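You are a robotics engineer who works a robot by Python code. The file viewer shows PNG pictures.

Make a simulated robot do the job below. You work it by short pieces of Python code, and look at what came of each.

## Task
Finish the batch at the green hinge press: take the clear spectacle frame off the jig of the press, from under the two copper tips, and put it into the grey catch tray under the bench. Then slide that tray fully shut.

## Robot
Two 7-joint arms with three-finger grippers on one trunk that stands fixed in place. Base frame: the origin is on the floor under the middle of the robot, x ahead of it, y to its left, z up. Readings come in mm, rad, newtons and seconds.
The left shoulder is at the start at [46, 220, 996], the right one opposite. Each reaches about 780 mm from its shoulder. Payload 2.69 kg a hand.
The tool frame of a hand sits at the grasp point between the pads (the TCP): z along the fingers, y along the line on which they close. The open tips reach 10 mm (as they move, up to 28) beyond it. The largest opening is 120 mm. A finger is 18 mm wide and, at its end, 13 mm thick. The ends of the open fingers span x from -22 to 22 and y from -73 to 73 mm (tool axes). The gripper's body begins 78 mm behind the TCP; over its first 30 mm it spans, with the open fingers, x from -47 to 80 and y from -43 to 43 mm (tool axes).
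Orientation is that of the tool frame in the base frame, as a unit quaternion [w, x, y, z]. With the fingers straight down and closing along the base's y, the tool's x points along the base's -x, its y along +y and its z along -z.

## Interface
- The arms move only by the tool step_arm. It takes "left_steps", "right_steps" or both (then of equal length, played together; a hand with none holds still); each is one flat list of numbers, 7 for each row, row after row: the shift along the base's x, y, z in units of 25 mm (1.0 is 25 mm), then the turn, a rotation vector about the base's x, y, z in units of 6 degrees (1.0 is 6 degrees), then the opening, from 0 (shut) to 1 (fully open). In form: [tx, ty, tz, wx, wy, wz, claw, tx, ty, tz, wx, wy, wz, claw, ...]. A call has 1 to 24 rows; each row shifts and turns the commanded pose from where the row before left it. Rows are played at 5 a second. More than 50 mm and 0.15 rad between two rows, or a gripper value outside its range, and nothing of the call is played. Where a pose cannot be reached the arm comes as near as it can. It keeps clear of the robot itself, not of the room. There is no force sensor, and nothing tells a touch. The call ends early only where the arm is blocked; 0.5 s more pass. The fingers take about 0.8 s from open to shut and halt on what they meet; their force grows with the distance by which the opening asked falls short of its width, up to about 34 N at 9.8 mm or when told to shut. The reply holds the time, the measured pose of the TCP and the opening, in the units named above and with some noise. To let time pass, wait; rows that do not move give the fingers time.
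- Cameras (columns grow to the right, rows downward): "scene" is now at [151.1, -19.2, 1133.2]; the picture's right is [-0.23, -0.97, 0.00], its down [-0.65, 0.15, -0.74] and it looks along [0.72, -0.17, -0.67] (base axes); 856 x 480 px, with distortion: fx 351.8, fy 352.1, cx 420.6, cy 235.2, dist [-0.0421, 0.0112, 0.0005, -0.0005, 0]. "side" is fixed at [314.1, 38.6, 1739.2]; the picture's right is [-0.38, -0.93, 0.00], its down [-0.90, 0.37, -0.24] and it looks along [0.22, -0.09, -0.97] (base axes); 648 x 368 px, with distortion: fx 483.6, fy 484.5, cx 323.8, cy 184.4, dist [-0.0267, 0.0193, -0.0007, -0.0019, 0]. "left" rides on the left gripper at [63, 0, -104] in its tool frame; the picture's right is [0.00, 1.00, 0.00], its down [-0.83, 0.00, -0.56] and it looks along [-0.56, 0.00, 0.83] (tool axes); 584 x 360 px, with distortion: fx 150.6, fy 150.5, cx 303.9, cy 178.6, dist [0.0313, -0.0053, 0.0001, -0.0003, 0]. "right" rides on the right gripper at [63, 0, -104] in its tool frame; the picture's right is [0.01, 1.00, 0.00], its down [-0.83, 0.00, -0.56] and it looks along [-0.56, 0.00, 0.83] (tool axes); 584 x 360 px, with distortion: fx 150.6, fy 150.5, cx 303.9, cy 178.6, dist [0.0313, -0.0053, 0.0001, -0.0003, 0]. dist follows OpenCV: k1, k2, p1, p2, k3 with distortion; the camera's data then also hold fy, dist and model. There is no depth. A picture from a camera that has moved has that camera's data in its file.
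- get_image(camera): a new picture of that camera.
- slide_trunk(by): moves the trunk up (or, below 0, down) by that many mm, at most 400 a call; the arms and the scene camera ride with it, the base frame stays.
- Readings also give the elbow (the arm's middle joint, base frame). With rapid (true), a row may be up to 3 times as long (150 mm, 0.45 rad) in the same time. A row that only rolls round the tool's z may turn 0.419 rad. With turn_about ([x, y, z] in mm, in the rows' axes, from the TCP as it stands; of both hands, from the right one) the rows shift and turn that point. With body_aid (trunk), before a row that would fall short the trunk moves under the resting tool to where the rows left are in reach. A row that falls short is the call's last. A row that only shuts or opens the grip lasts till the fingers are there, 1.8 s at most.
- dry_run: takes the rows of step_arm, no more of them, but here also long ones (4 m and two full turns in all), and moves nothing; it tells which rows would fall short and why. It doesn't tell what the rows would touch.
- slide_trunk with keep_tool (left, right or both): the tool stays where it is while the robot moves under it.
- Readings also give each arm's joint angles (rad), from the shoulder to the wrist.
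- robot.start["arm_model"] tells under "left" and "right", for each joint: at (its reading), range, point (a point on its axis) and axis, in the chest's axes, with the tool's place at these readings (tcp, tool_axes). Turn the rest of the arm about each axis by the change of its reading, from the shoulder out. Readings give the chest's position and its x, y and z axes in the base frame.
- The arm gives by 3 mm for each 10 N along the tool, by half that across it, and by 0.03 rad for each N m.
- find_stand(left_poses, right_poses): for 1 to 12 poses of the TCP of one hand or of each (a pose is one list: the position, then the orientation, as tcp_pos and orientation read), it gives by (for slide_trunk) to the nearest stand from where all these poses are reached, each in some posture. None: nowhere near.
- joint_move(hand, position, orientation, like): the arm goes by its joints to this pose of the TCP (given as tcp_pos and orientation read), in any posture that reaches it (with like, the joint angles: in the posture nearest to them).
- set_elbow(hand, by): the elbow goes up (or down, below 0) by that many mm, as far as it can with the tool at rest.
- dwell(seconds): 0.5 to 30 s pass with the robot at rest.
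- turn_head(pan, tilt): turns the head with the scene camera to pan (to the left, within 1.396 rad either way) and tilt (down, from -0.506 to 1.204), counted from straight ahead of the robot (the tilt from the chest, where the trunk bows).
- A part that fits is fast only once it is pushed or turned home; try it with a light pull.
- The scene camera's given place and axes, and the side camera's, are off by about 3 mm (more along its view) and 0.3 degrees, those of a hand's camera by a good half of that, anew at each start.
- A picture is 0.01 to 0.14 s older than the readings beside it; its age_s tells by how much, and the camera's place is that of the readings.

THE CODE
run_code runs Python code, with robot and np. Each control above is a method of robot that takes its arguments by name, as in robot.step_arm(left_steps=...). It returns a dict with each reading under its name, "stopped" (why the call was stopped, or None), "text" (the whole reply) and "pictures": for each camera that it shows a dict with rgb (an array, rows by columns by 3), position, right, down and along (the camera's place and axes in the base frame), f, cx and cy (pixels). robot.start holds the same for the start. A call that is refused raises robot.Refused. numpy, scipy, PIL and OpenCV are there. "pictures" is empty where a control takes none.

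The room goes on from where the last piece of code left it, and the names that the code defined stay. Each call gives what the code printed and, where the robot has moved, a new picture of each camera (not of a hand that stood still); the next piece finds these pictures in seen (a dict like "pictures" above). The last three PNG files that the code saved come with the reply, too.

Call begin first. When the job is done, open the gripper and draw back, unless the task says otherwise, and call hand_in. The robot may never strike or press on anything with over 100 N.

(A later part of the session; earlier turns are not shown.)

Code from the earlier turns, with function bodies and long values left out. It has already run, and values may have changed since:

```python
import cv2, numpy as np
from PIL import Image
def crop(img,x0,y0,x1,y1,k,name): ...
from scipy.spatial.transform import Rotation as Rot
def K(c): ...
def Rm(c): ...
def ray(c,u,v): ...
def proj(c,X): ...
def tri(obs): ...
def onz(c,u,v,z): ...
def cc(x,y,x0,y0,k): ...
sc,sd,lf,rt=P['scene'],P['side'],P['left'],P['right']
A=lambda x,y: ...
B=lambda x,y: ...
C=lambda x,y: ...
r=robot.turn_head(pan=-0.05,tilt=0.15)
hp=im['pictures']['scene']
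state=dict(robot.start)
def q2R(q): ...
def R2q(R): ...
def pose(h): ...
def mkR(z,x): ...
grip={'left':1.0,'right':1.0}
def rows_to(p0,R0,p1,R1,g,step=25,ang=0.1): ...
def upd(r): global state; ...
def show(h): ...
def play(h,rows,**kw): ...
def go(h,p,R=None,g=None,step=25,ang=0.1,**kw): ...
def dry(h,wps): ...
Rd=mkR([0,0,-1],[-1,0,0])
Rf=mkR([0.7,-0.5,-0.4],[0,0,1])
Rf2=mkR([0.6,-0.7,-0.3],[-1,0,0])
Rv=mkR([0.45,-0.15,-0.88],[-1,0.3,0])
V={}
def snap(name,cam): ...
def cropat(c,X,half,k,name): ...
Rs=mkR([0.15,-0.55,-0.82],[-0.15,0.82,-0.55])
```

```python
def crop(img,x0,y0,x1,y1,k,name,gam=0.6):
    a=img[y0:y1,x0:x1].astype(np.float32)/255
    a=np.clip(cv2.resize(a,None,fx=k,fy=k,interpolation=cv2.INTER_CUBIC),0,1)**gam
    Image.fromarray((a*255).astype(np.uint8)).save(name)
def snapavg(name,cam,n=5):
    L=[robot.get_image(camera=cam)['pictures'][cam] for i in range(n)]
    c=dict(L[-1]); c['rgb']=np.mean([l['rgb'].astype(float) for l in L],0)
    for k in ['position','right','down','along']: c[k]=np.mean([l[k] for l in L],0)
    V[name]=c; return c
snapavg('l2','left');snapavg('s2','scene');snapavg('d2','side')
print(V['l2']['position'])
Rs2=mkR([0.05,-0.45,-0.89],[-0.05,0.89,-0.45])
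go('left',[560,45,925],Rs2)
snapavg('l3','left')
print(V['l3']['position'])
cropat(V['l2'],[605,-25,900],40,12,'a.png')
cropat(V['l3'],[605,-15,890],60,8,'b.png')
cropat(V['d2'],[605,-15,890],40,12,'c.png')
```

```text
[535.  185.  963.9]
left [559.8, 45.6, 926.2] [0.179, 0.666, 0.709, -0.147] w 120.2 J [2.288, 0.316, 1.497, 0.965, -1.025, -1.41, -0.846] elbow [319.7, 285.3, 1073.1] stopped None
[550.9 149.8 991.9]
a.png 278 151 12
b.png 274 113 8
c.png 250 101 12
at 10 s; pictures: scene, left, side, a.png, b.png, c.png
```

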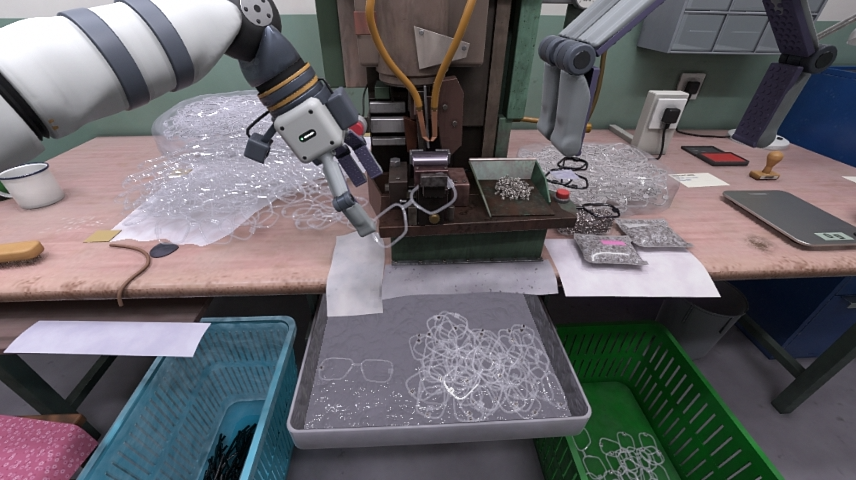

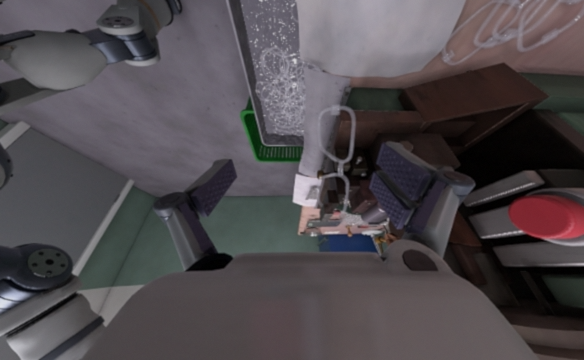

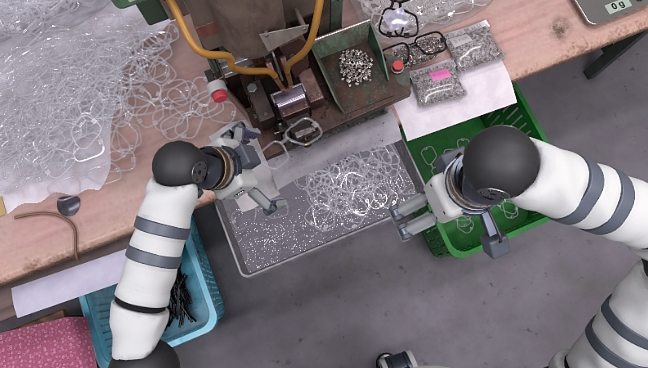

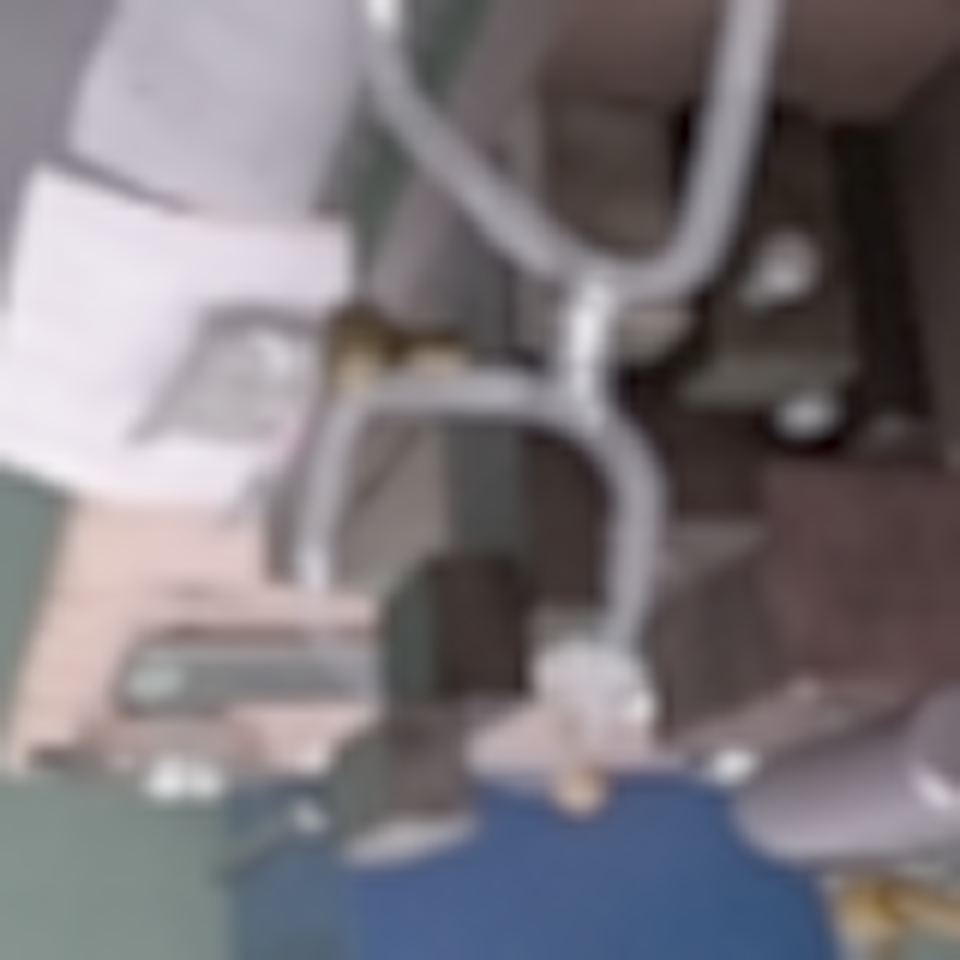

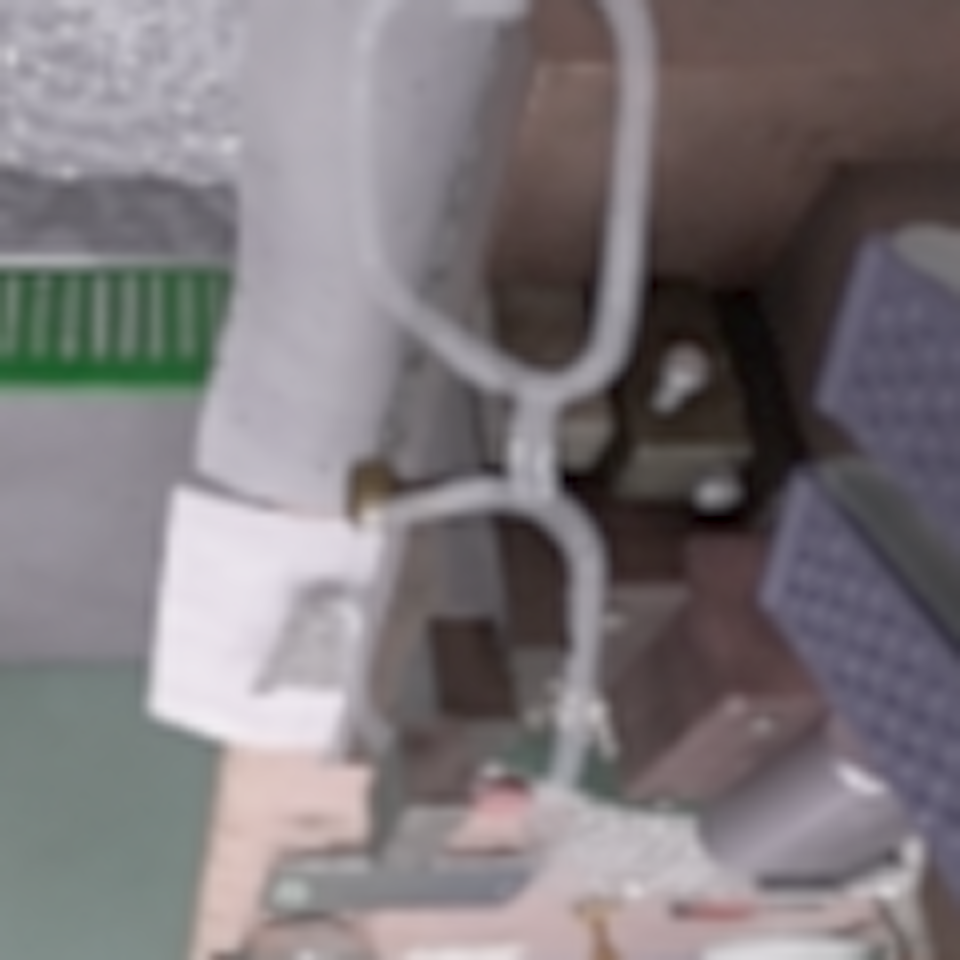

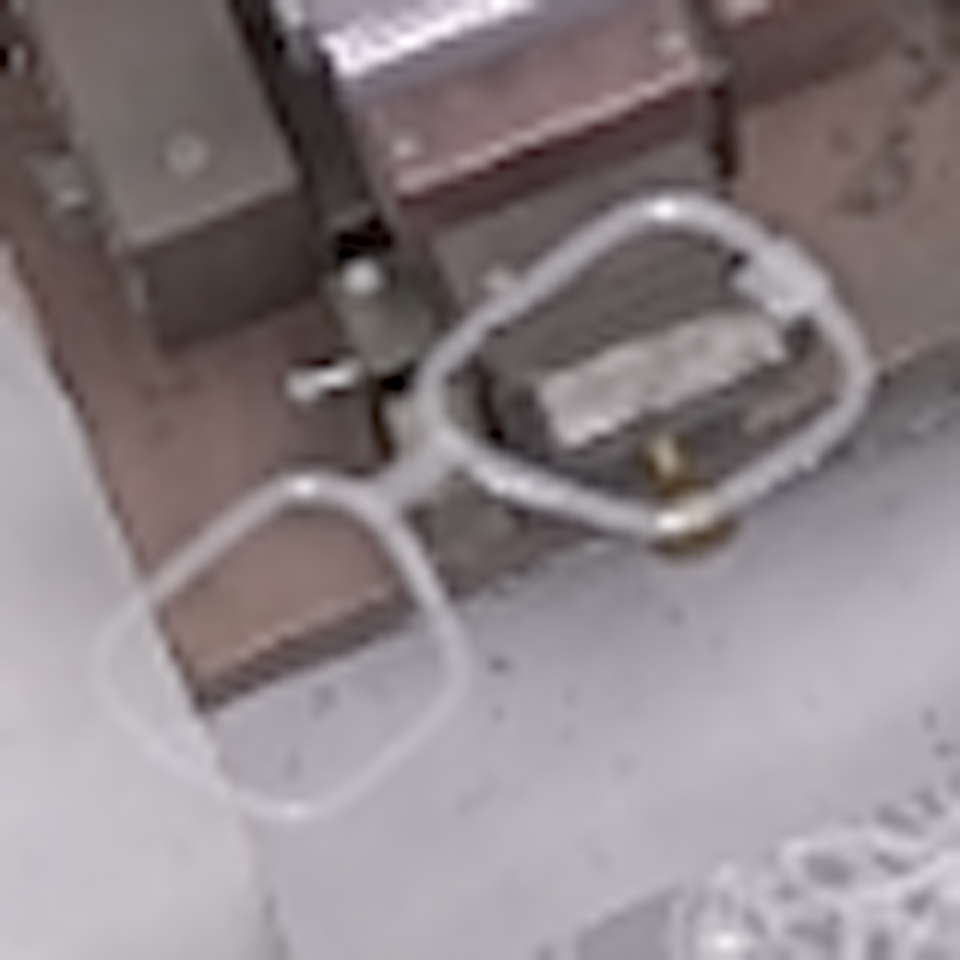

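```python
from scipy.optimize import least_squares
V['l0']=lf
obs={
's2':((352,143,8),[(530,345),(495,375),(475,420),(483,465),(520,505),(580,545),(640,562),(700,540),(760,503),(815,455),(828,405),(815,345),(790,300),(715,243)],
 [(350,490),(300,515),(250,555),(195,605),(160,655),(155,705),(190,770),(230,815),(275,828),(330,805),(390,755),(428,710),(435,660),(425,580),(410,520),(385,497)]),
'd2':((250,101,12),[(660,208),(600,235),(520,295),(450,350),(428,400),(445,450),(510,483),(600,515),(670,522),(740,490),(820,435),(862,375),(840,325),(790,270),(720,220)],
 [(300,487),(250,515),(170,580),(110,640),(105,690),(160,750),(230,795),(290,812),(350,790),(420,735),(460,675),(440,605),(400,530),(355,495)]),
'l1':((202,82,6),[(370,452),(310,480),(250,525),(230,565),(245,605),(425,635),(470,600),(503,555),(500,515),(440,480)],
 [(625,210),(575,245),(520,300),(508,345),(525,410),(548,460),(585,478),(630,455),(690,400),(733,350),(730,305),(700,260),(660,220)]),
'l2':((260,122,8),[(400,495),(470,490),(530,505),(565,550),(568,600),(560,660),(370,515),(355,570),(352,615)],
 [(480,42),(430,55),(408,110),(400,200),(405,280),(445,345),(500,400),(560,420),(605,405),(628,320),(648,220),(657,140),(635,85),(590,55)]),
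'l3':((274,113,8),[(400,512),(480,493),(550,510),(588,560),(587,640),(575,720),(565,780),(385,540),(368,620),(352,700)],
 [(375,30),(362,130),(365,250),(400,305),(470,360),(540,390),(595,372),(618,300),(628,180),(635,60)]),
'l0':((200,160,8),[(432,360),(380,378),(335,410),(328,445),(345,490),(385,510),(440,485),(500,450),(510,420),(475,385)],
 [(630,262),(590,278),(548,310),(542,360),(550,400),(575,412),(620,390),(665,355),(670,320),(655,280)])}
names=list(obs)
rays={(n,j):np.array([ray(V[n],*cc(x,y,*obs[n][0]))[1] for x,y in obs[n][1+j]]) for n in names for j in (0,1)}
th=np.linspace(0,2*np.pi,360,endpoint=False)
def rim(p):
    c=p[:3]; n=np.array([p[3],p[4],1.]);n/=np.linalg.norm(n)
    e1=np.array([0,1.,0]);e1-=n*(e1@n);e1/=np.linalg.norm(e1);e2=np.cross(n,e1)
    r=p[5]+sum(p[6+2*i]*np.cos((i+2)*th)+p[7+2*i]*np.sin((i+2)*th) for i in range(4))
    return c+np.outer(r*np.cos(th),e1)+np.outer(r*np.sin(th),e2),n
def res(x):
    out=[]
    off={'s2':x[28:31],'d2':x[31:34]}
    for j in (0,1):
        Cv,_=rim(x[14*j:14*j+14])
        for n in names:
            o=V[n]['position']+off.get(n,0)
            D=rays[n,j]
            d=np.linalg.norm(np.cross((Cv-o)[None],D[:,None]),axis=2)
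            out+=list(d.min(1))
    return np.array(out+list(x[28:]*0.4))
x0=np.array([610,-42,900,-0.5,0.5,27]+[0]*8+[600,20,862,-0.5,0.5,27]+[0]*8+[0]*6,float)
f=least_squares(res,x0)
print(np.sqrt(np.mean(f.fun**2)),f.x.round(2))
RR,nR=rim(f.x[:14]);RL,nL=rim(f.x[14:28]);print(nR,nL)
print(RR[::20].round(1));print(RL[::20].round(1))
offs={'scene':f.x[28:31],'side':f.x[31:34]}
for n,o in (('s2',offs['scene']),('d2',offs['side'])):
    V[n+'c']=dict(V[n]);V[n+'c']['position']=V[n]['position']+o
S=lambda x,y:(V['s2c'],*cc(x,y,352,143,8))
D=lambda x,y:(V['d2c'],*cc(x,y,250,101,12))
L1=lambda x,y:(V['l1'],*cc(x,y,202,82,6))
L2=lambda x,y:(V['l2'],*cc(x,y,278,151,12))
L3=lambda x,y:(V['l3'],*cc(x,y,274,113,8))
for k,v in {'top front left':[S(552,272),D(560,448),L2(400,822),L1(405,655)],
'top back left':[S(552,252),D(532,382),L2(475,815)],
'top front right':[S(765,268),D(795,350),L2(340,862),L1(245,672)],
'top back right':[S(765,250),D(770,305)],
'head bottom front left':[S(552,348),L1(405,600),L2(385,705)],
'post bottom left':[S(572,430),L2(445,560),L3(430,622)],
'plate corner':[S(220,675),D(195,685),L1(685,328),L3(540,65)],
'brass':[S(657,608),L1(355,420),L3(365,490)],
'block front left top':[S(505,225),D(400,195),L1(510,680)],
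}.items(): print(k,*tri(v))
```

```text
0.6959912197742166 [ 6.0651e+02 -4.5220e+01  9.0666e+02 -1.2800e+00  6.5000e-01  2.8410e+01
  3.1400e+00  2.3500e+00  1.4900e+00  3.8000e-01  1.3800e+00 -9.5000e-01
  3.1000e-01  7.4000e-01  6.0183e+02  2.0340e+01  8.5670e+02 -1.2600e+00
  6.8000e-01  2.8070e+01  9.0000e-02  4.0100e+00  1.4000e+00 -1.2000e-01
  2.8000e-01 -1.8100e+00  4.7000e-01  5.7000e-01  1.6500e+00 -1.9000e-01
  1.3400e+00 -1.1700e+00 -3.0200e+00 -1.3200e+00]
[-0.73009995  0.3741811   0.57178892] [-0.72045801  0.39128815  0.57256776]
[[616.7 -13.  898.6]
 [608.7 -16.1 890.4]
 [601.6 -24.8 887.1]
 [596.1 -32.7 885.1]
 [591.2 -40.8 884.2]
 [589.6 -49.4 887.7]
 [590.2 -56.3 893.1]
 [589.9 -64.3 897.8]
 [591.5 -72.1 905. ]
 [597.3 -74.1 913.8]
 [604.5 -71.3 921.2]
 [611.7 -67.  927.6]
 [618.5 -59.6 931.4]
 [622.2 -49.8 929.7]
 [622.6 -41.3 924.6]
 [621.9 -34.7 919.5]
 [621.8 -27.8 914.7]
 [621.2 -19.  908.2]]
[[611.1  48.2 849.3]
 [604.1  46.3 841.8]
 [596.9  41.3 836.2]
 [589.8  34.7 831.7]
 [584.6  25.3 831.6]
 [584.2  16.1 837.4]
 [585.6   9.5 843.6]
 [585.8   2.5 848.7]
 [588.2  -3.2 855.6]
 [593.7  -4.1 863.2]
 [599.7  -3.8 870.6]
 [607.2  -2.6 879.2]
 [615.2   4.4 884.4]
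 [618.9  15.5 881.6]
 [618.4  24.3 874.8]
 [617.2  30.5 869. ]
 [616.8  37.  864.2]
 [615.6  44.2 857.8]]
top front left [590.3 -24.7 940.1] [1.2, 1.6, 0.7, 2.9]
top back left [599.8 -26.2 939.9] [0.2, 0.5, 0.4]
top front right [590.7 -61.8 940.4] [0.4, 1.4, 1.2, 1.6]
top back right [598.  -62.3 940.2] [0.1, 0.1]
head bottom front left [589.6 -24.6 927. ] [1.2, 1.6, 0.8]
post bottom left [597.8 -29.7 907.6] [0.6, 1.3, 0.8]
plate corner [605.3  36.  852.2] [0.8, 0.6, 0.5, 0.5]
brass [591.5 -44.7 873.4] [0.3, 0.2, 0.6]
block front left top [639.7 -19.6 927. ] [0.1, 0.1, 0.1]
at 10 s; pictures: none, as the robot has not moved
```

```python
def ony(o,y):
    p,d=ray(*o); return (p+d*(y-p[1])/d[1]).round(1)
for nm,o,y in [('l2 neck',L2(445,560),-29),('l2 neck',L2(525,560),-29),('l2 neck',L2(530,700),-29),('l2 neck',L2(440,700),-29),
 ('l2 head',L2(400,822),-25),('l2 head',L2(475,815),-25),('l2 head',L2(465,720),-25),('l2 head',L2(385,715),-25),
 ('l3 neck',L3(430,622),-29),('l3 neck',L3(497,620),-29),('l3 neck',L3(515,710),-29),('l3 neck',L3(445,718),-29),
 ('l3 base',L3(500,530),-23),('l3 base',L3(512,645),-23),('l3 base',L3(600,590),-23),('l3 base',L3(685,590),-23),('l2 base',L2(528,430),-23),('l2 base',L2(530,600),-23),('l2 base',L2(660,525),-23),('l2 base',L2(760,525),-23)]:
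    print(nm,ony(o,y))
boxes={'head':([590,-62,927],[600,-25,940]),'neck':([597,-58,907],[607,-29,927]),'base':([607,-63,852],[640,-23,908]),'blk':([640,-66,852],[680,-20,927])}
def boxedges(lo,hi):
    E=[]
    import itertools
    cs=list(itertools.product(*zip(lo,hi)))
    for a in cs:
        for b in cs:
            if a<b and sum(x!=y for x,y in zip(a,b))==1: E.append(np.linspace(a,b,6))
    return E
def overlay(c,curves,X,half,k,name,gam=0.6):
    u,v=proj(c,X)[0]; H,W=c['rgb'].shape[:2]
    x0=int(np.clip(u-half,0,W-2*half));y0=int(np.clip(v-half,0,H-2*half))
    a=c['rgb'][y0:y0+2*half,x0:x0+2*half].astype(np.float32)/255
    a=(np.clip(cv2.resize(a,None,fx=k,fy=k,interpolation=cv2.INTER_CUBIC),0,1)**gam*255).astype(np.uint8).copy()
    for Cv,col in curves:
        p=(proj(c,Cv)-[x0,y0]+.5)*k-.5
        cv2.polylines(a,[p.round().astype(np.int32)],False,col,1,cv2.LINE_AA)
    Image.fromarray(a).save(name); print(name,x0,y0,k)
cur=[(RR,(255,0,0)),(RL,(255,0,0))]+[(e,(0,255,0)) for b in boxes.values() for e in boxedges(*b)]
overlay(V['l2'],cur,[605,-35,905],30,15,'a.png')
overlay(V['l3'],cur,[605,-35,905],30,15,'b.png')
overlay(V['l1'],cur,[605,-35,905],45,10,'c.png')
```

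```text
l2 neck [598.7 -29.  908.3]
l2 neck [609.3 -29.  908.1]
l2 neck [608.4 -29.  925.8]
l2 neck [596.9 -29.  925.8]
l2 head [589.9 -25.  940.6]
l2 head [599.1 -25.  940. ]
l2 head [598.6 -25.  928.9]
l2 head [588.8 -25.  928.3]
l3 neck [596.7 -29.  908. ]
l3 neck [608.  -29.  907.6]
l3 neck [608.7 -29.  923.5]
l3 neck [597.2 -29.  924.7]
l3 base [609.  -23.  893.8]
l3 base [607.9 -23.  914.8]
l3 base [624. -23. 905.]
l3 base [638.3 -23.  905. ]
l2 base [609.1 -23.  892.7]
l2 base [607.4 -23.  914.7]
l2 base [625.5 -23.  904.9]
l2 base [639.1 -23.  904.7]
a.png 287 166 15
b.png 302 160 15
c.png 223 128 10
at 10 s; pictures: a.png, b.png, c.png
```

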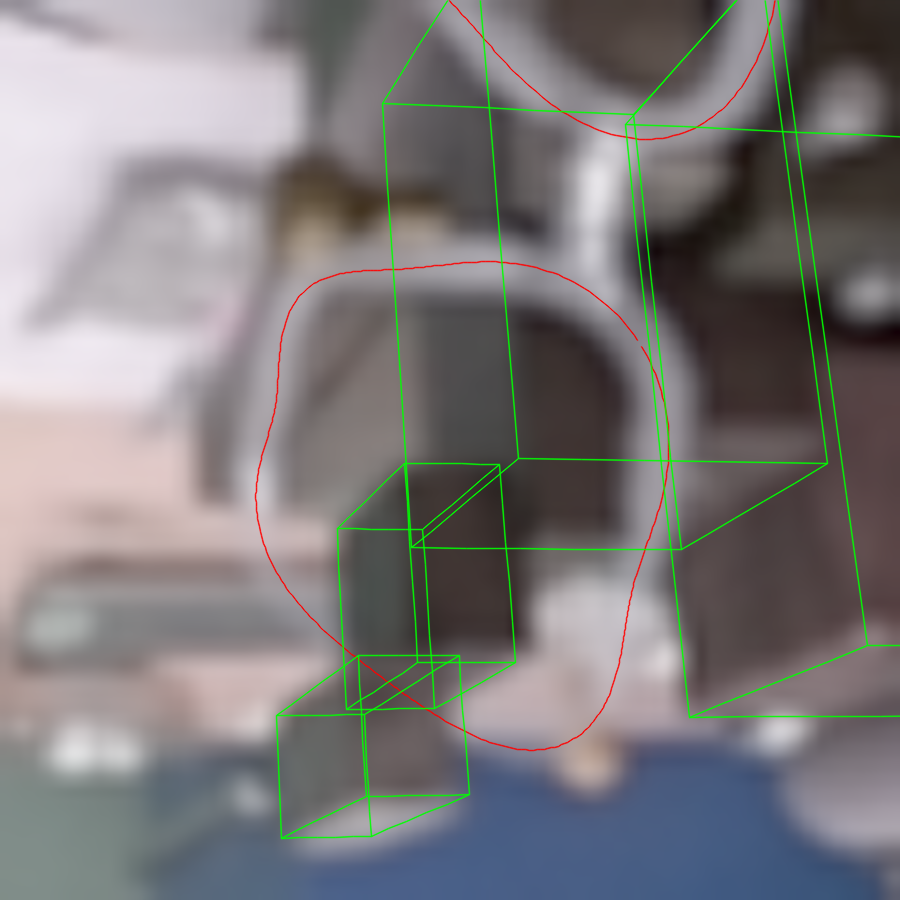

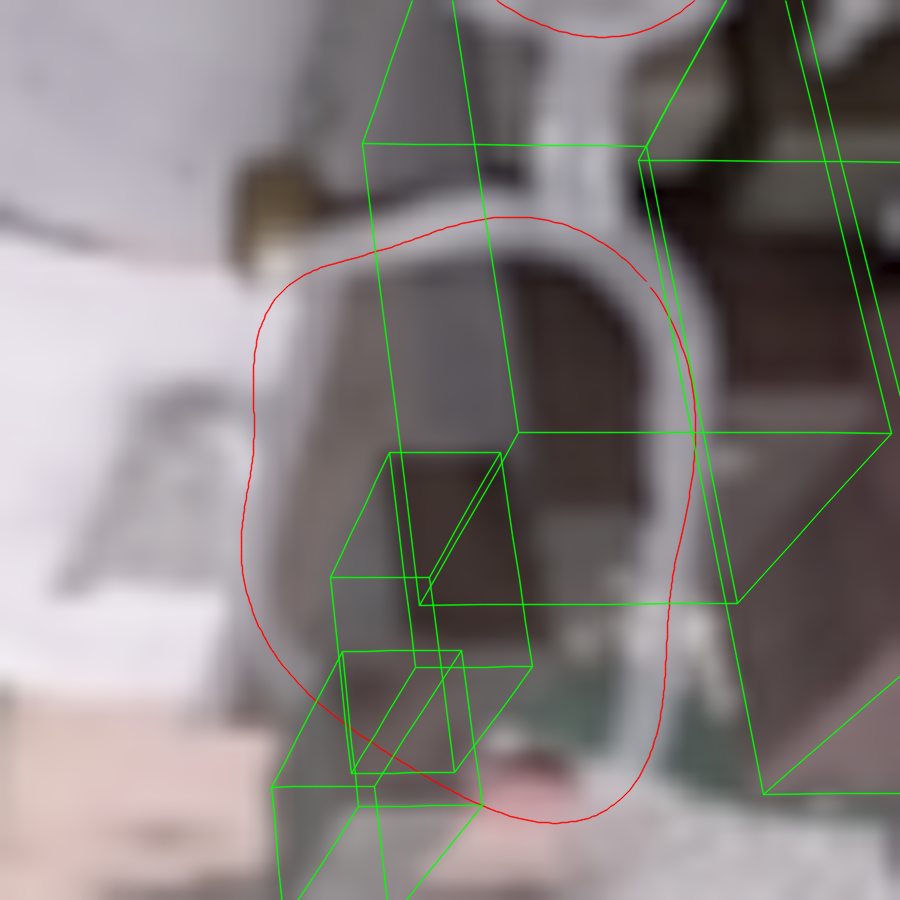

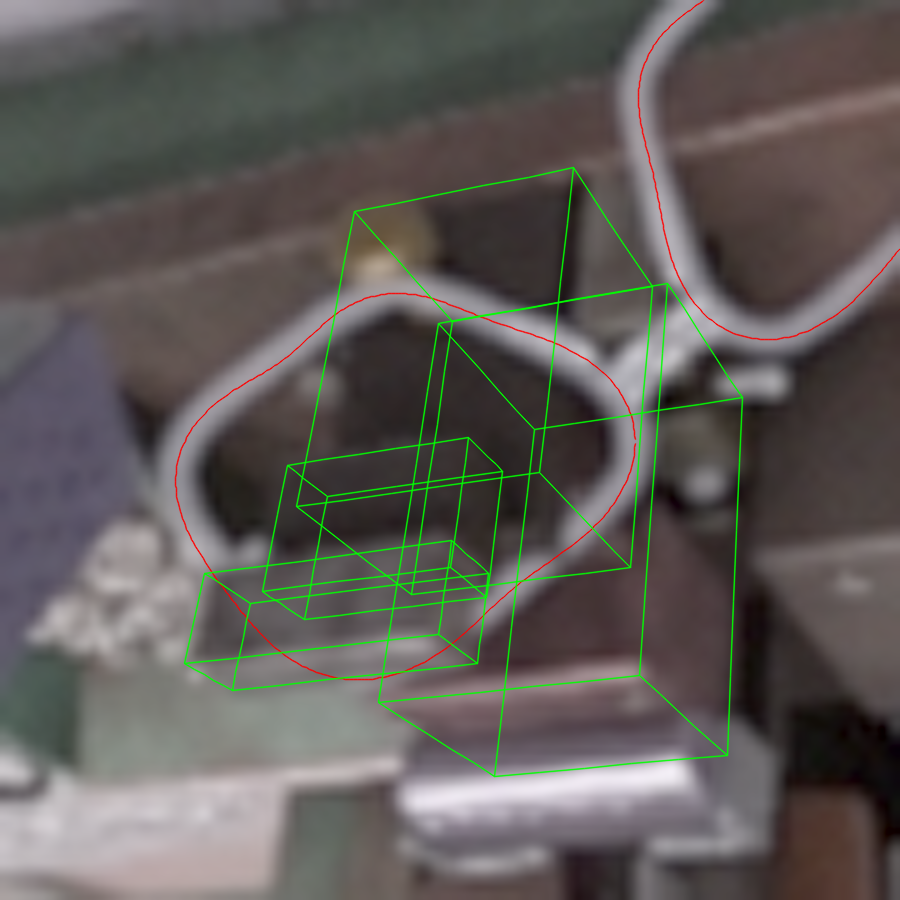

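```python
L2b=lambda x,y:(V['l2'],*cc(x,y,260,122,8))
for k,v in {'sideblock front left top':[S(300,318),D(135,245),L1(675,600)],
'sideblock front right top':[S(440,315),D(295,185),L1(582,610)],
'screw head':[S(392,462),D(303,385),L1(590,505),L3(683,362),L2b(668,405)],
'screw2':[S(465,382),D(360,275),L1(548,565),L3(718,492)],
'guide top front left':[S(452,515),L1(478,470)],
'wedge front top':[S(232,432),L1(745,540)],
'paper FL':[(V['s2c'],328,317),(V['d2c'],243,212)],
'paper FR':[(V['s2c'],382,313),(V['d2c'],279,195)],
'paper BL':[(V['s2c'],335,237),(V['d2c'],209,137)],
'rpaper FL':[(V['s2c'],563,297),(V['d2c'],408,140)],
'trayFL':[(V['s2c'],292,430),(V['d2c'],243,275)],
'lying frame':[(V['s2c'],359,364),(V['d2c'],259,209)],
'base bottom L':[(V['s2c'],392,266),(V['l1'],*cc(660,175,202,82,6))],
}.items(): print(k,*tri(v))
u=(f.x[:3]-f.x[14:17]);n=(nR+nL)/2;n/=np.linalg.norm(n)
# bar directions
u=(RL[260]-RL[340])/np.linalg.norm(RL[260]-RL[340])+(RL[160]-RL[85])/np.linalg.norm(RL[160]-RL[85]);u-=n*(u@n);u/=np.linalg.norm(u)
v=np.cross(n,u); print(u,v,n)
cL=f.x[14:17]
print(np.c_[(RL-cL)@u,(RL-cL)@v][::15].round(1))
Rg=mkR(-n,u); print(Rg.as_matrix())
pre=cL+n*120
go('left',[510,70,960],Rs2)
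Rmid=mkR([0.5,-0.3,-0.8],[-1,0,0])
dry('left',[([490,70,960],Rmid),(pre,Rg),(cL+15*n,Rg),(cL+15*n+[-20,0,70],Rg)])
```

```text
sideblock front left top [658.7  19.6 899.9] [0.2, 0.5, 0.5]
sideblock front right top [658.4  -7.2 899.9] [0.4, 0.2, 0.3]
screw head [634.5   2.7 879.6] [1.4, 0.5, 0.6, 1.8, 0.6]
screw2 [642.7 -11.8 893.1] [0.5, 0.8, 0.6, 0.7]
guide top front left [589.7  -8.6 895.8] [0.7, 0.7]
wedge front top [693.7  36.3 860. ] [2.8, 2.8]
paper FL [553.9 123.3 718.8] [0.2, 0.2]
paper FR [559.7  38.4 717.5] [0.6, 0.6]
paper BL [726.6 132.4 754. ] [0.4, 0.4]
rpaper FL [ 565.2 -263.6  731.4] [4.0, 4.0]
trayFL [445.7 185.1 581.7] [2.3, 2.3]
lying frame [586.5  96.5 548.6] [2.2, 2.2]
base bottom L [641.2  21.8 747.4] [0.2, 0.2]
[ 0.10864817 -0.75712781  0.6441685 ] [0.67979054 0.52939356 0.50756997] [-0.725314    0.3827531   0.57220597]
[[-24.9  17.3]
 [-28.5  10.3]
 [-29.5   2.5]
 [-29.5  -5.3]
 [-28.3 -13.3]
 [-24.  -20.2]
 [-16.6 -23.8]
 [ -8.6 -23.8]
 [ -2.  -23.4]
 [  4.3 -24.2]
 [ 11.3 -24.1]
 [ 17.5 -20.8]
 [ 21.8 -15.2]
 [ 25.5  -9.2]
 [ 30.   -2.6]
 [ 33.1   5.9]
 [ 31.3  14.7]
 [ 24.5  20.6]
 [ 15.8  22.6]
 [  8.1  22.4]
 [  1.9  22.1]
 [ -4.   22.6]
 [-10.8  23.1]
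 [-18.4  21.8]]
[[ 0.10864817 -0.67979054  0.725314  ]
 [-0.75712781 -0.52939356 -0.3827531 ]
 [ 0.6441685  -0.50756997 -0.57220597]]
left [509.7, 70.1, 960.2] [0.179, 0.665, 0.709, -0.151] w 120.2 J [2.346, 0.51, 1.569, 1.283, -1.037, -1.438, -0.686] elbow [300.5, 337.3, 1082.2] stopped None
every row is in reach
at 11 s; pictures: scene, left, side
```

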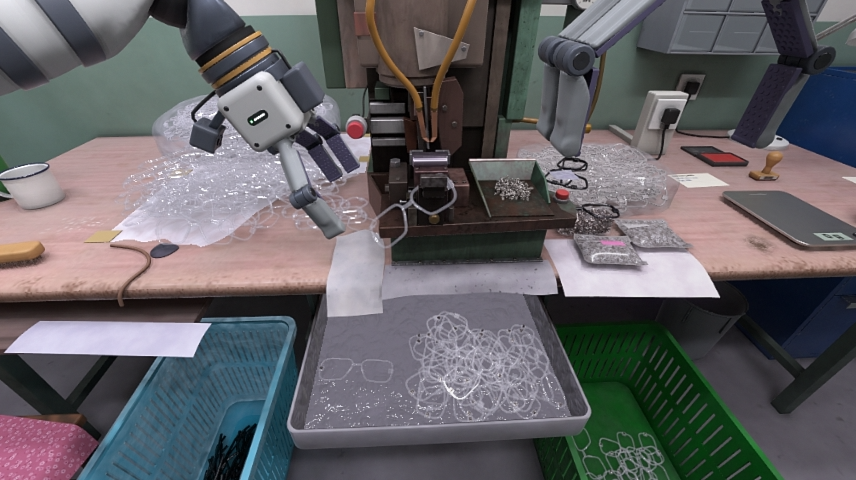

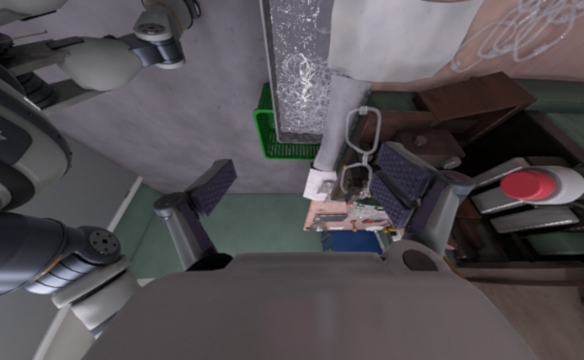

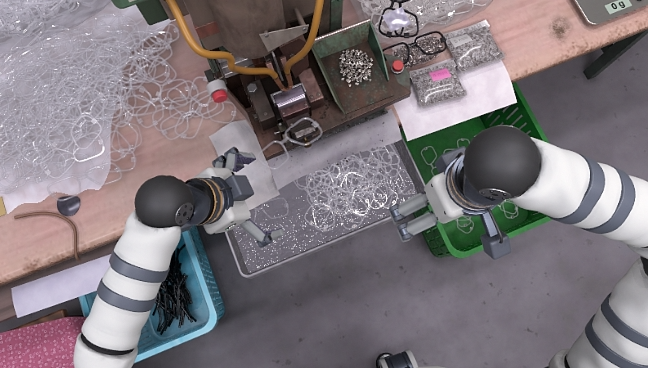

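```python
go('left',[490,70,960],Rmid)
cG=cL-3*u-0.5*v
go('left',cG+n*120,Rg,g=0.43)
upd(robot.dwell(seconds=0.5))
snapavg('l4','left');snapavg('s4','scene');snapavg('d4','side')
def corr(name,cam):
    c=dict(V[name]);c['position']=c['position']+offs[cam];V[name+'c']=c;return c
corr('s4','scene');corr('d4','side')
def fingers(h,ztip=25,w=None):
    p,R=pose(h);M=R.as_matrix(); w=state[h+'_gripper_width'] if w is None else w
    out=[]
    for lo,hi in [([-9,-w/2-13,ztip-45],[9,-w/2,ztip]),([-22,w/2,ztip-45],[-4,w/2+13,ztip]),([4,w/2,ztip-45],[22,w/2+13,ztip])]:
        out+=[(e@M.T+p,(255,255,0)) for e in boxedges(lo,hi)]
    return out
p,R=pose('left')
overlay(V['s4c'],fingers('left'),p,50,9,'a.png')
overlay(V['d4c'],fingers('left'),p,40,11,'b.png')
overlay(V['l4'],fingers('left')+[(RR,(255,0,0)),(RL,(255,0,0))],cG,100,5,'c.png')
```

```text
left [489.1, 70.4, 960.3] [0.258, -0.049, 0.949, -0.176] w 120.2 J [2.684, 0.641, 1.229, 1.904, -1.44, -0.993, 1.389] elbow [243.8, 373.9, 1144.2] stopped None
left [515.6, 69.3, 922.2] [-0.043, 0.742, -0.486, 0.461] w 51.3 J [1.398, 0.452, 2.52, 2.133, -2.438, -1.6, 3.016] elbow [282.2, 335.0, 861.8] stopped None
a.png 292 170 9
b.png 221 158 11
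c.png 203 29 5
at 20 s; pictures: scene, left, side, a.png, b.png, c.png
```

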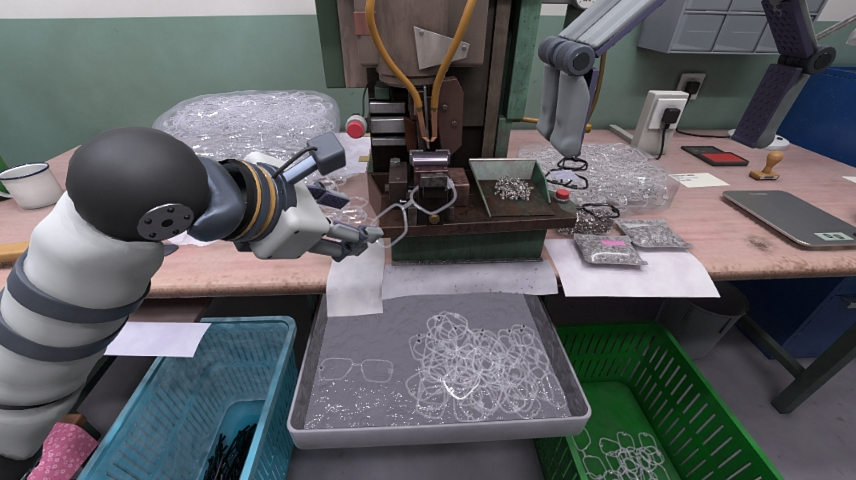

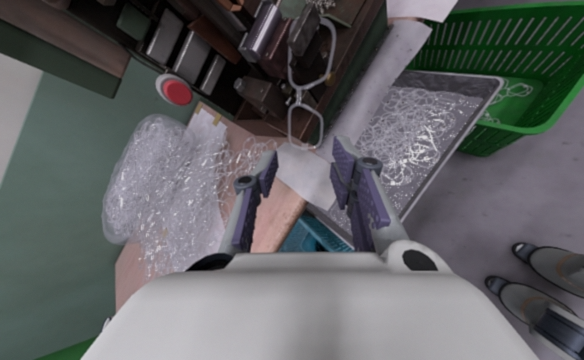

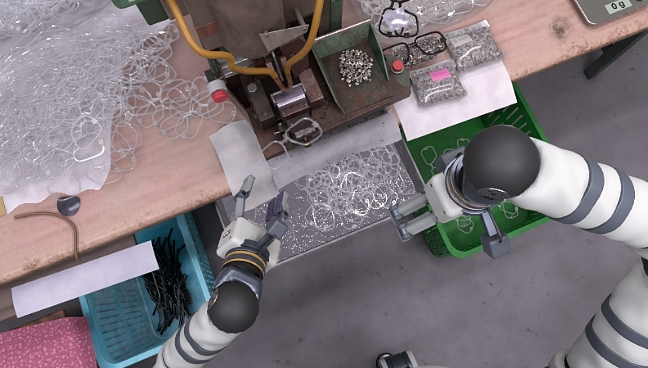

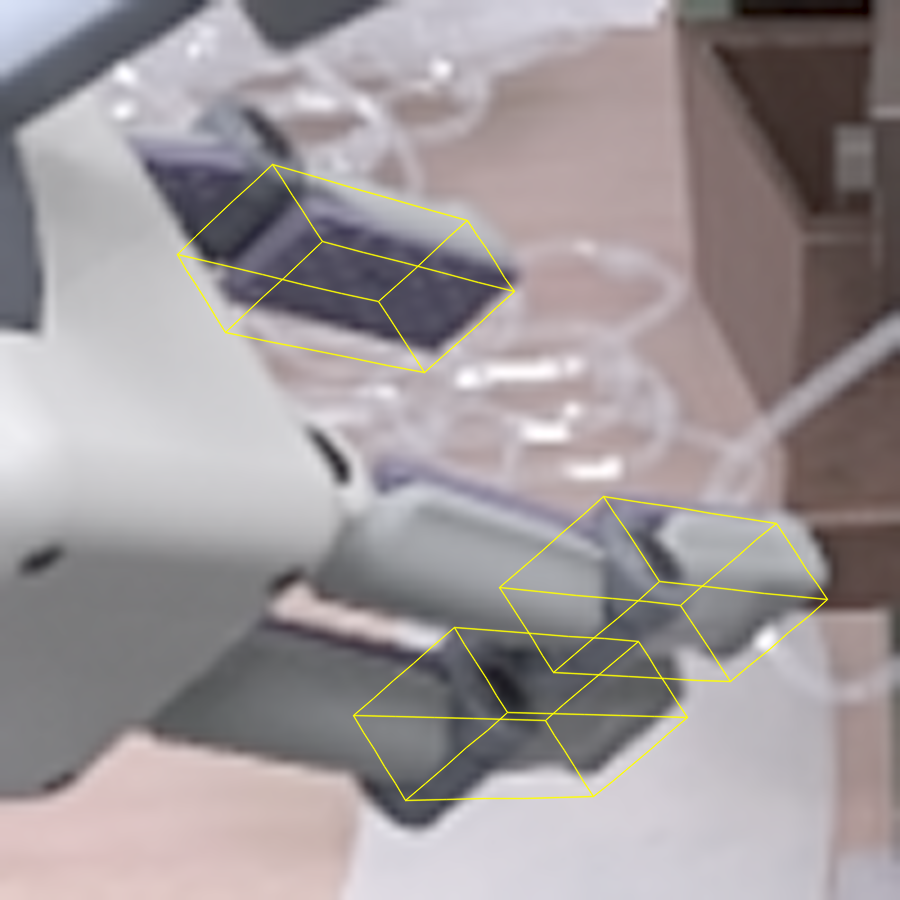

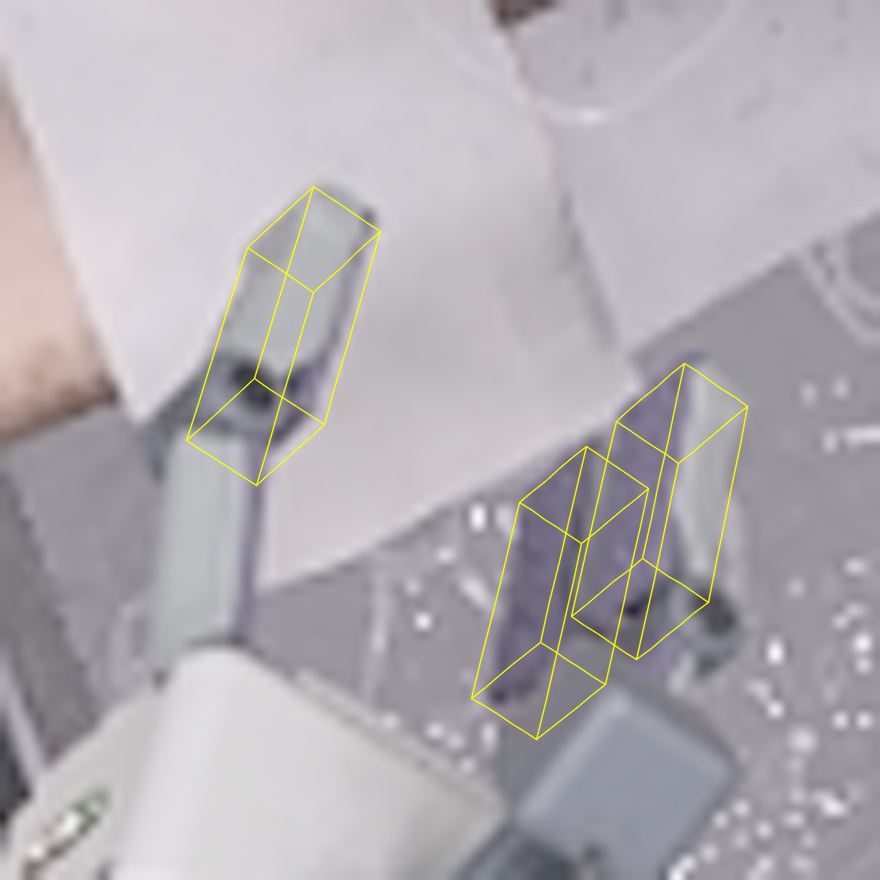

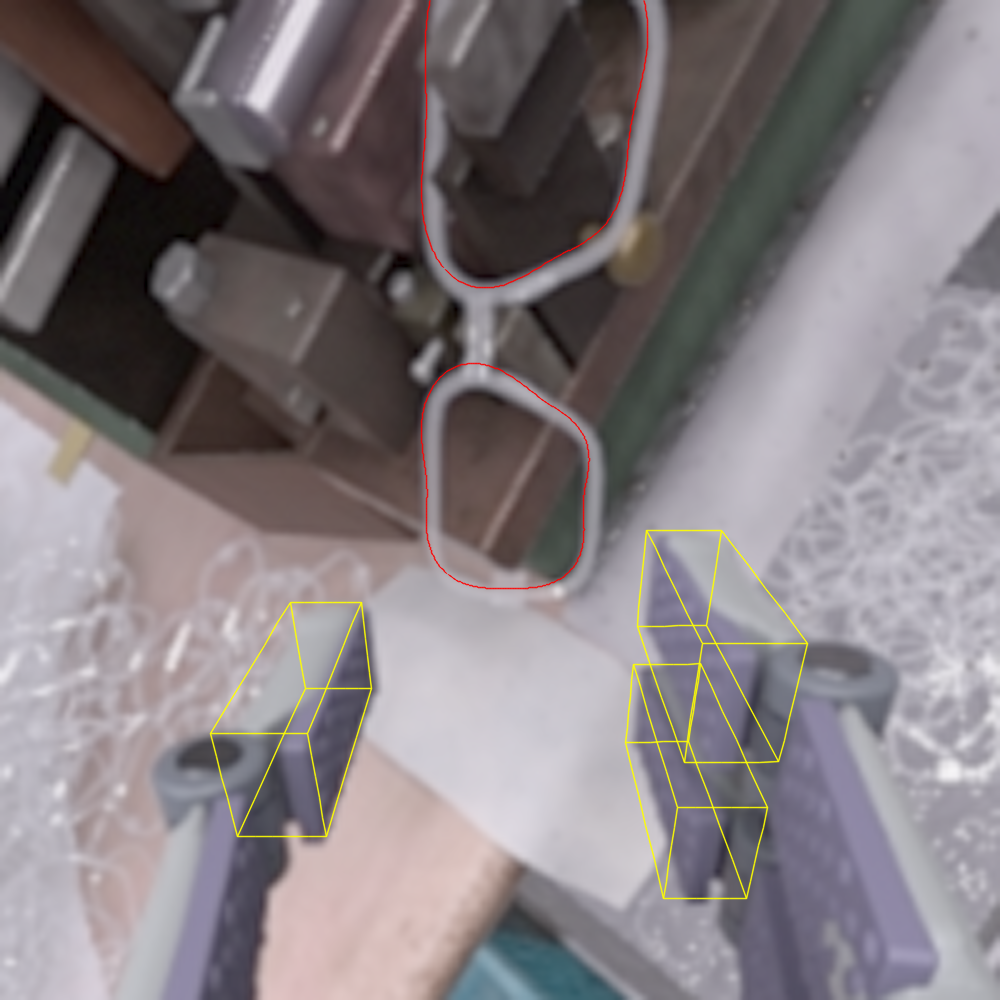

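```python
AM=robot.start['arm_model']
def fk(h,q,chest=None):
    m=AM[h]; R=np.eye(3);t=np.zeros(3);pts=[]
    for i in range(7):
        a=np.array(m['axis'][i]);a=a/np.linalg.norm(a);p=np.array(m['point'][i])
        pts.append(R@p+t)
        Ri=Rot.from_rotvec(a*(q[i]-m['at'][i])).as_matrix()
        t=R@(p-Ri@p)+t;R=R@Ri
    cp,ca=chest or (np.array(state['chest position']),np.array(state['chest axes']))
    Cm=ca.T
    return Cm@(R@np.array(m['tcp'])+t)+cp,Rot.from_matrix(Cm@R@np.array(m['tool_axes']).T),np.array(pts)@Cm.T+cp
print(fk('left',state['left_joint angles'])[0],R2q(fk('left',state['left_joint angles'])[1]),state['left_tcp_pos'],state['chest position'])
def ik(h,p,R,q0,chest=None,w=0.02):
    rg=np.array(AM[h]['range'])
    def r_(q):
        P_,R_,_=fk(h,q,chest); return np.r_[(P_-p)/100,(R_*R.inv()).as_rotvec(),w*0.1*(q-q0)]
    s=least_squares(r_,np.clip(q0,rg[:,0]+1e-3,rg[:,1]-1e-3),bounds=(rg[:,0],rg[:,1]))
    return s.x,np.linalg.norm(s.fun[:6])
def sols(h,p,R,N=40,chest=None):
    rg=np.array(AM[h]['range']);out=[]
    rng=np.random.default_rng(0)
    for i in range(N):
        q,e=ik(h,np.array(p,float),R,rng.uniform(rg[:,0],rg[:,1]),chest)
        if e<3e-3: out.append((np.min(np.minimum(q-rg[:,0],rg[:,1]-q)),q,fk(h,q,chest)[2][3]))
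    out.sort(key=lambda a:-a[0])
    for m_,q,el in out[:14]: print(round(m_,2),q.round(2),el.round(0))
sols('left',cG+15*n,Rg,60)
```

```text
[515.42394928  68.07301538 921.55296872] [-0.0418883361113945, 0.7423743238899204, -0.4847033821303226, 0.4606390798425909] [515.4, 69.1, 922.2] [28.9, -0.7, 999.3]
0.74 [2.13 0.56 1.39 1.77 0.83 0.81 0.44] [ 307.  351. 1021.]
0.74 [2.12 0.56 1.41 1.77 0.83 0.82 0.43] [ 307.  351. 1019.]
0.74 [1.86 0.56 1.74 1.77 0.78 0.99 0.22] [307. 351. 960.]
0.74 [1.92 0.57 1.66 1.77 0.8  0.95 0.27] [307. 352. 974.]
0.74 [1.95 0.57 1.62 1.77 0.8  0.93 0.3 ] [307. 353. 982.]
0.73 [1.78 0.55 1.84 1.77 0.76 1.04 0.16] [306. 348. 943.]
0.68 [1.74 0.54 1.89 1.77 0.75 1.06 0.13] [305. 345. 934.]
0.61 [1.69 0.52 1.96 1.77 0.73 1.1  0.09] [304. 342. 923.]
0.45 [2.52 0.39 0.86 1.77 0.76 0.51 0.91] [ 296.  311. 1114.]
0.42 [ 1.56  0.46  2.14  1.77  0.67  1.19 -0.03] [300. 327. 890.]
0.4 [2.56 0.35 0.79 1.77 0.72 0.47 1.01] [ 294.  302. 1125.]
0.38 [2.59 0.33 0.76 1.77 0.7  0.45 1.06] [ 292.  296. 1131.]
0.37 [ 1.52  0.43  2.2   1.77  0.65  1.22 -0.07] [298. 321. 880.]
0.36 [ 1.51  0.43  2.2   1.77  0.65  1.22 -0.08] [298. 321. 879.]
at 20 s; pictures: none, as the robot has not moved
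```

```python
pb=np.array([420,130,985.])
dry('left',[(pb,Rg)])
qa,e=ik('left',pb,Rg,np.array(state['left_joint angles']));print(qa.round(2),e)
qb,e=ik('left',pb,Rg,np.array([2.0,0.7,1.6,2.2,1.0,1.0,0.3]));print(qb.round(2),e)
for t in np.linspace(0,1,9):
    P_,R_,pts=fk('left',qa+(qb-qa)*t);print(P_.round(0),pts[3].round(0),pts[5].round(0))
pb2=np.array([440,130,1000.]);Rb2=mkR([0.55,-0.65,-0.4],u)
qb,e=ik('left',pb2,Rb2,np.array([2.0,0.7,1.6,2.2,1.0,1.0,0.3]));print(qb.round(2),e)
qa,e=ik('left',pb2,Rb2,np.array(state['left_joint angles']));print(qa.round(2),e)
for t in np.linspace(0,1,9):
    P_,R_,pts=fk('left',qa+(qb-qa)*t);print(P_.round(0),pts[3].round(0),pts[5].round(0))
```

```text
left hand would fall short: row 1 (row 1: joint 3, 7 at its end (1 is at the shoulder); short by 116.0 mm and 0.0 rad; another posture of the arm reaches the last pose; with body_aid the robot looks for a place from which the rows are in reach)
[ 1.62  0.97  2.57  2.35 -1.78 -1.42  3.  ] 0.22744808771424405
[2.28 1.1  1.83 2.45 1.27 1.2  0.33] 1.6192552773063826e-06
[424. 134. 985.] [222. 450. 948.] [ 285.  246. 1113.]
[ 351.   58. 1009.] [222. 452. 962.] [ 281.  238. 1115.]
[ 285.   17. 1062.] [221. 454. 975.] [ 278.  231. 1116.]
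[ 257.    6. 1131.] [219. 456. 988.] [ 274.  225. 1116.]
[ 279.   12. 1188.] [ 216.  458. 1000.] [ 271.  220. 1116.]
[ 338.   28. 1203.] [ 212.  460. 1011.] [ 268.  217. 1115.]
[ 403.   51. 1165.] [ 207.  462. 1022.] [ 265.  215. 1114.]
[ 438.   84. 1082.] [ 201.  465. 1032.] [ 263.  214. 1113.]
[420. 130. 985.] [ 195.  467. 1041.] [ 260.  214. 1111.]
[ 2.08  1.27  1.89  2.26  1.62  0.75 -0.19] 1.0738221129533529e-05
[ 1.52  1.1   2.57  2.26 -1.63 -1.03  2.95] 9.06003114942118e-06
[ 440.  130. 1000.] [189. 471. 945.] [ 311.  282. 1094.]
[ 384.   80. 1034.] [188. 474. 955.] [ 311.  279. 1095.]
[ 348.   59. 1087.] [186. 476. 965.] [ 312.  276. 1096.]
[ 346.   61. 1142.] [183. 478. 974.] [ 312.  274. 1096.]
[ 375.   78. 1176.] [179. 480. 982.] [ 312.  274. 1096.]
[ 420.  100. 1175.] [175. 483. 990.] [ 312.  275. 1096.]
[ 460.  118. 1135.] [170. 485. 998.] [ 312.  276. 1096.]
[ 470.  128. 1069.] [ 165.  487. 1004.] [ 311.  279. 1095.]
[ 440.  130. 1000.] [ 159.  489. 1010.] [ 311.  282. 1094.]
at 20 s; pictures: scene, side
```

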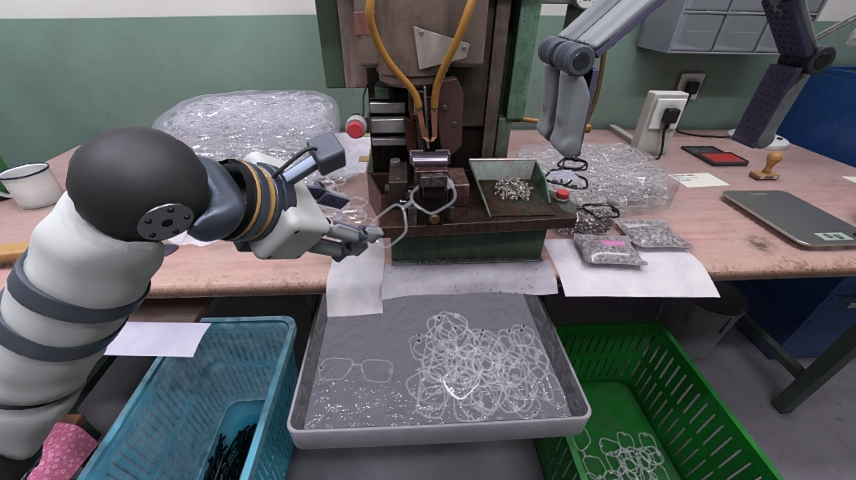

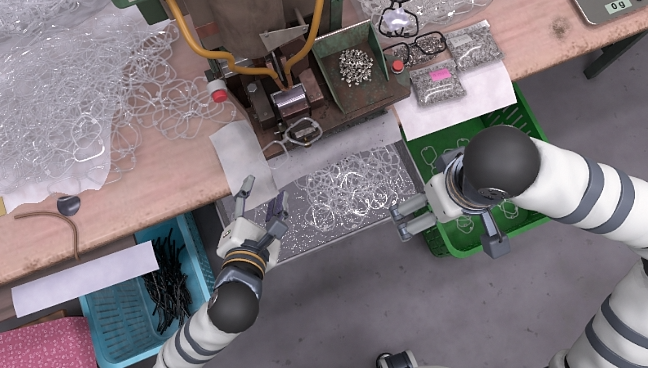

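```python
Rb3=Rot.from_rotvec(Rb2.as_matrix()[:,2]*(-0.3))*Rb2
for R_ in (Rb2,Rb3,Rot.from_rotvec(Rb2.as_matrix()[:,2]*(0.3))*Rb2):
    print(ik('left',pb2,R_,np.array(state['left_joint angles']))[0].round(2)); dry('left',[(pb2,R_)])
```

```text
[ 1.52  1.1   2.57  2.26 -1.63 -1.03  2.95]
left hand would fall short: row 1 (row 1: joint 3, 7 at its end (1 is at the shoulder); short by 109.0 mm and 0.314 rad; another posture of the arm reaches the last pose; with body_aid the robot looks for a place from which the rows are in reach)
[ 2.97  1.21  0.87  2.23 -1.18 -0.44  3.  ]
left hand would fall short: row 1 (row 1: joint 3, 7 at its end (1 is at the shoulder); short by 118.0 mm and 0.471 rad; another posture of the arm reaches the last pose; with body_aid the robot looks for a place from which the rows are in reach)
[ 1.52  1.1   2.57  2.26 -1.63 -1.03  2.65]
every row is in reach
at 20 s; pictures: scene, side
```

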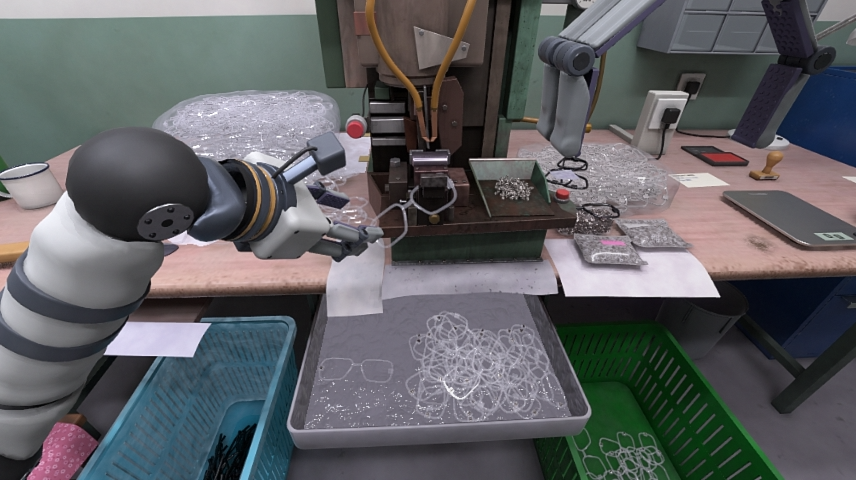

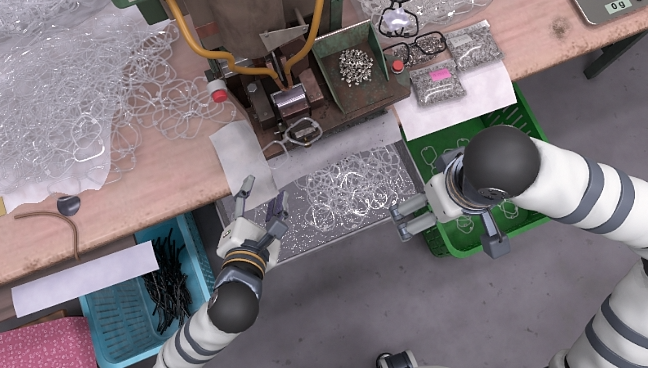

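```python
Rb4=Rot.from_rotvec(Rb2.as_matrix()[:,2]*(0.3))*Rb2
go('left',pb2,Rb4)
try:
    r=robot.joint_move(hand='left',position=list(map(float,pb2)),orientation=R2q(Rb2),like=[float(x) for x in qb]);upd(r);show('left')
except robot.Refused as e: print('refused',e)
```

```text
left [439.0, 129.9, 1001.1] [-0.033, -0.586, 0.61, -0.533] w 51.3 J [1.511, 1.08, 2.58, 2.265, -1.642, -1.056, 2.655] elbow [192.8, 467.9, 944.0] stopped None
left [439.7, 129.9, 998.9] [0.114, 0.669, -0.515, 0.524] w 51.3 J [2.178, 1.272, 1.798, 2.264, 1.641, 0.724, -0.192] elbow [156.7, 488.5, 1015.4] stopped None
at 25 s; pictures: scene, left, side
```

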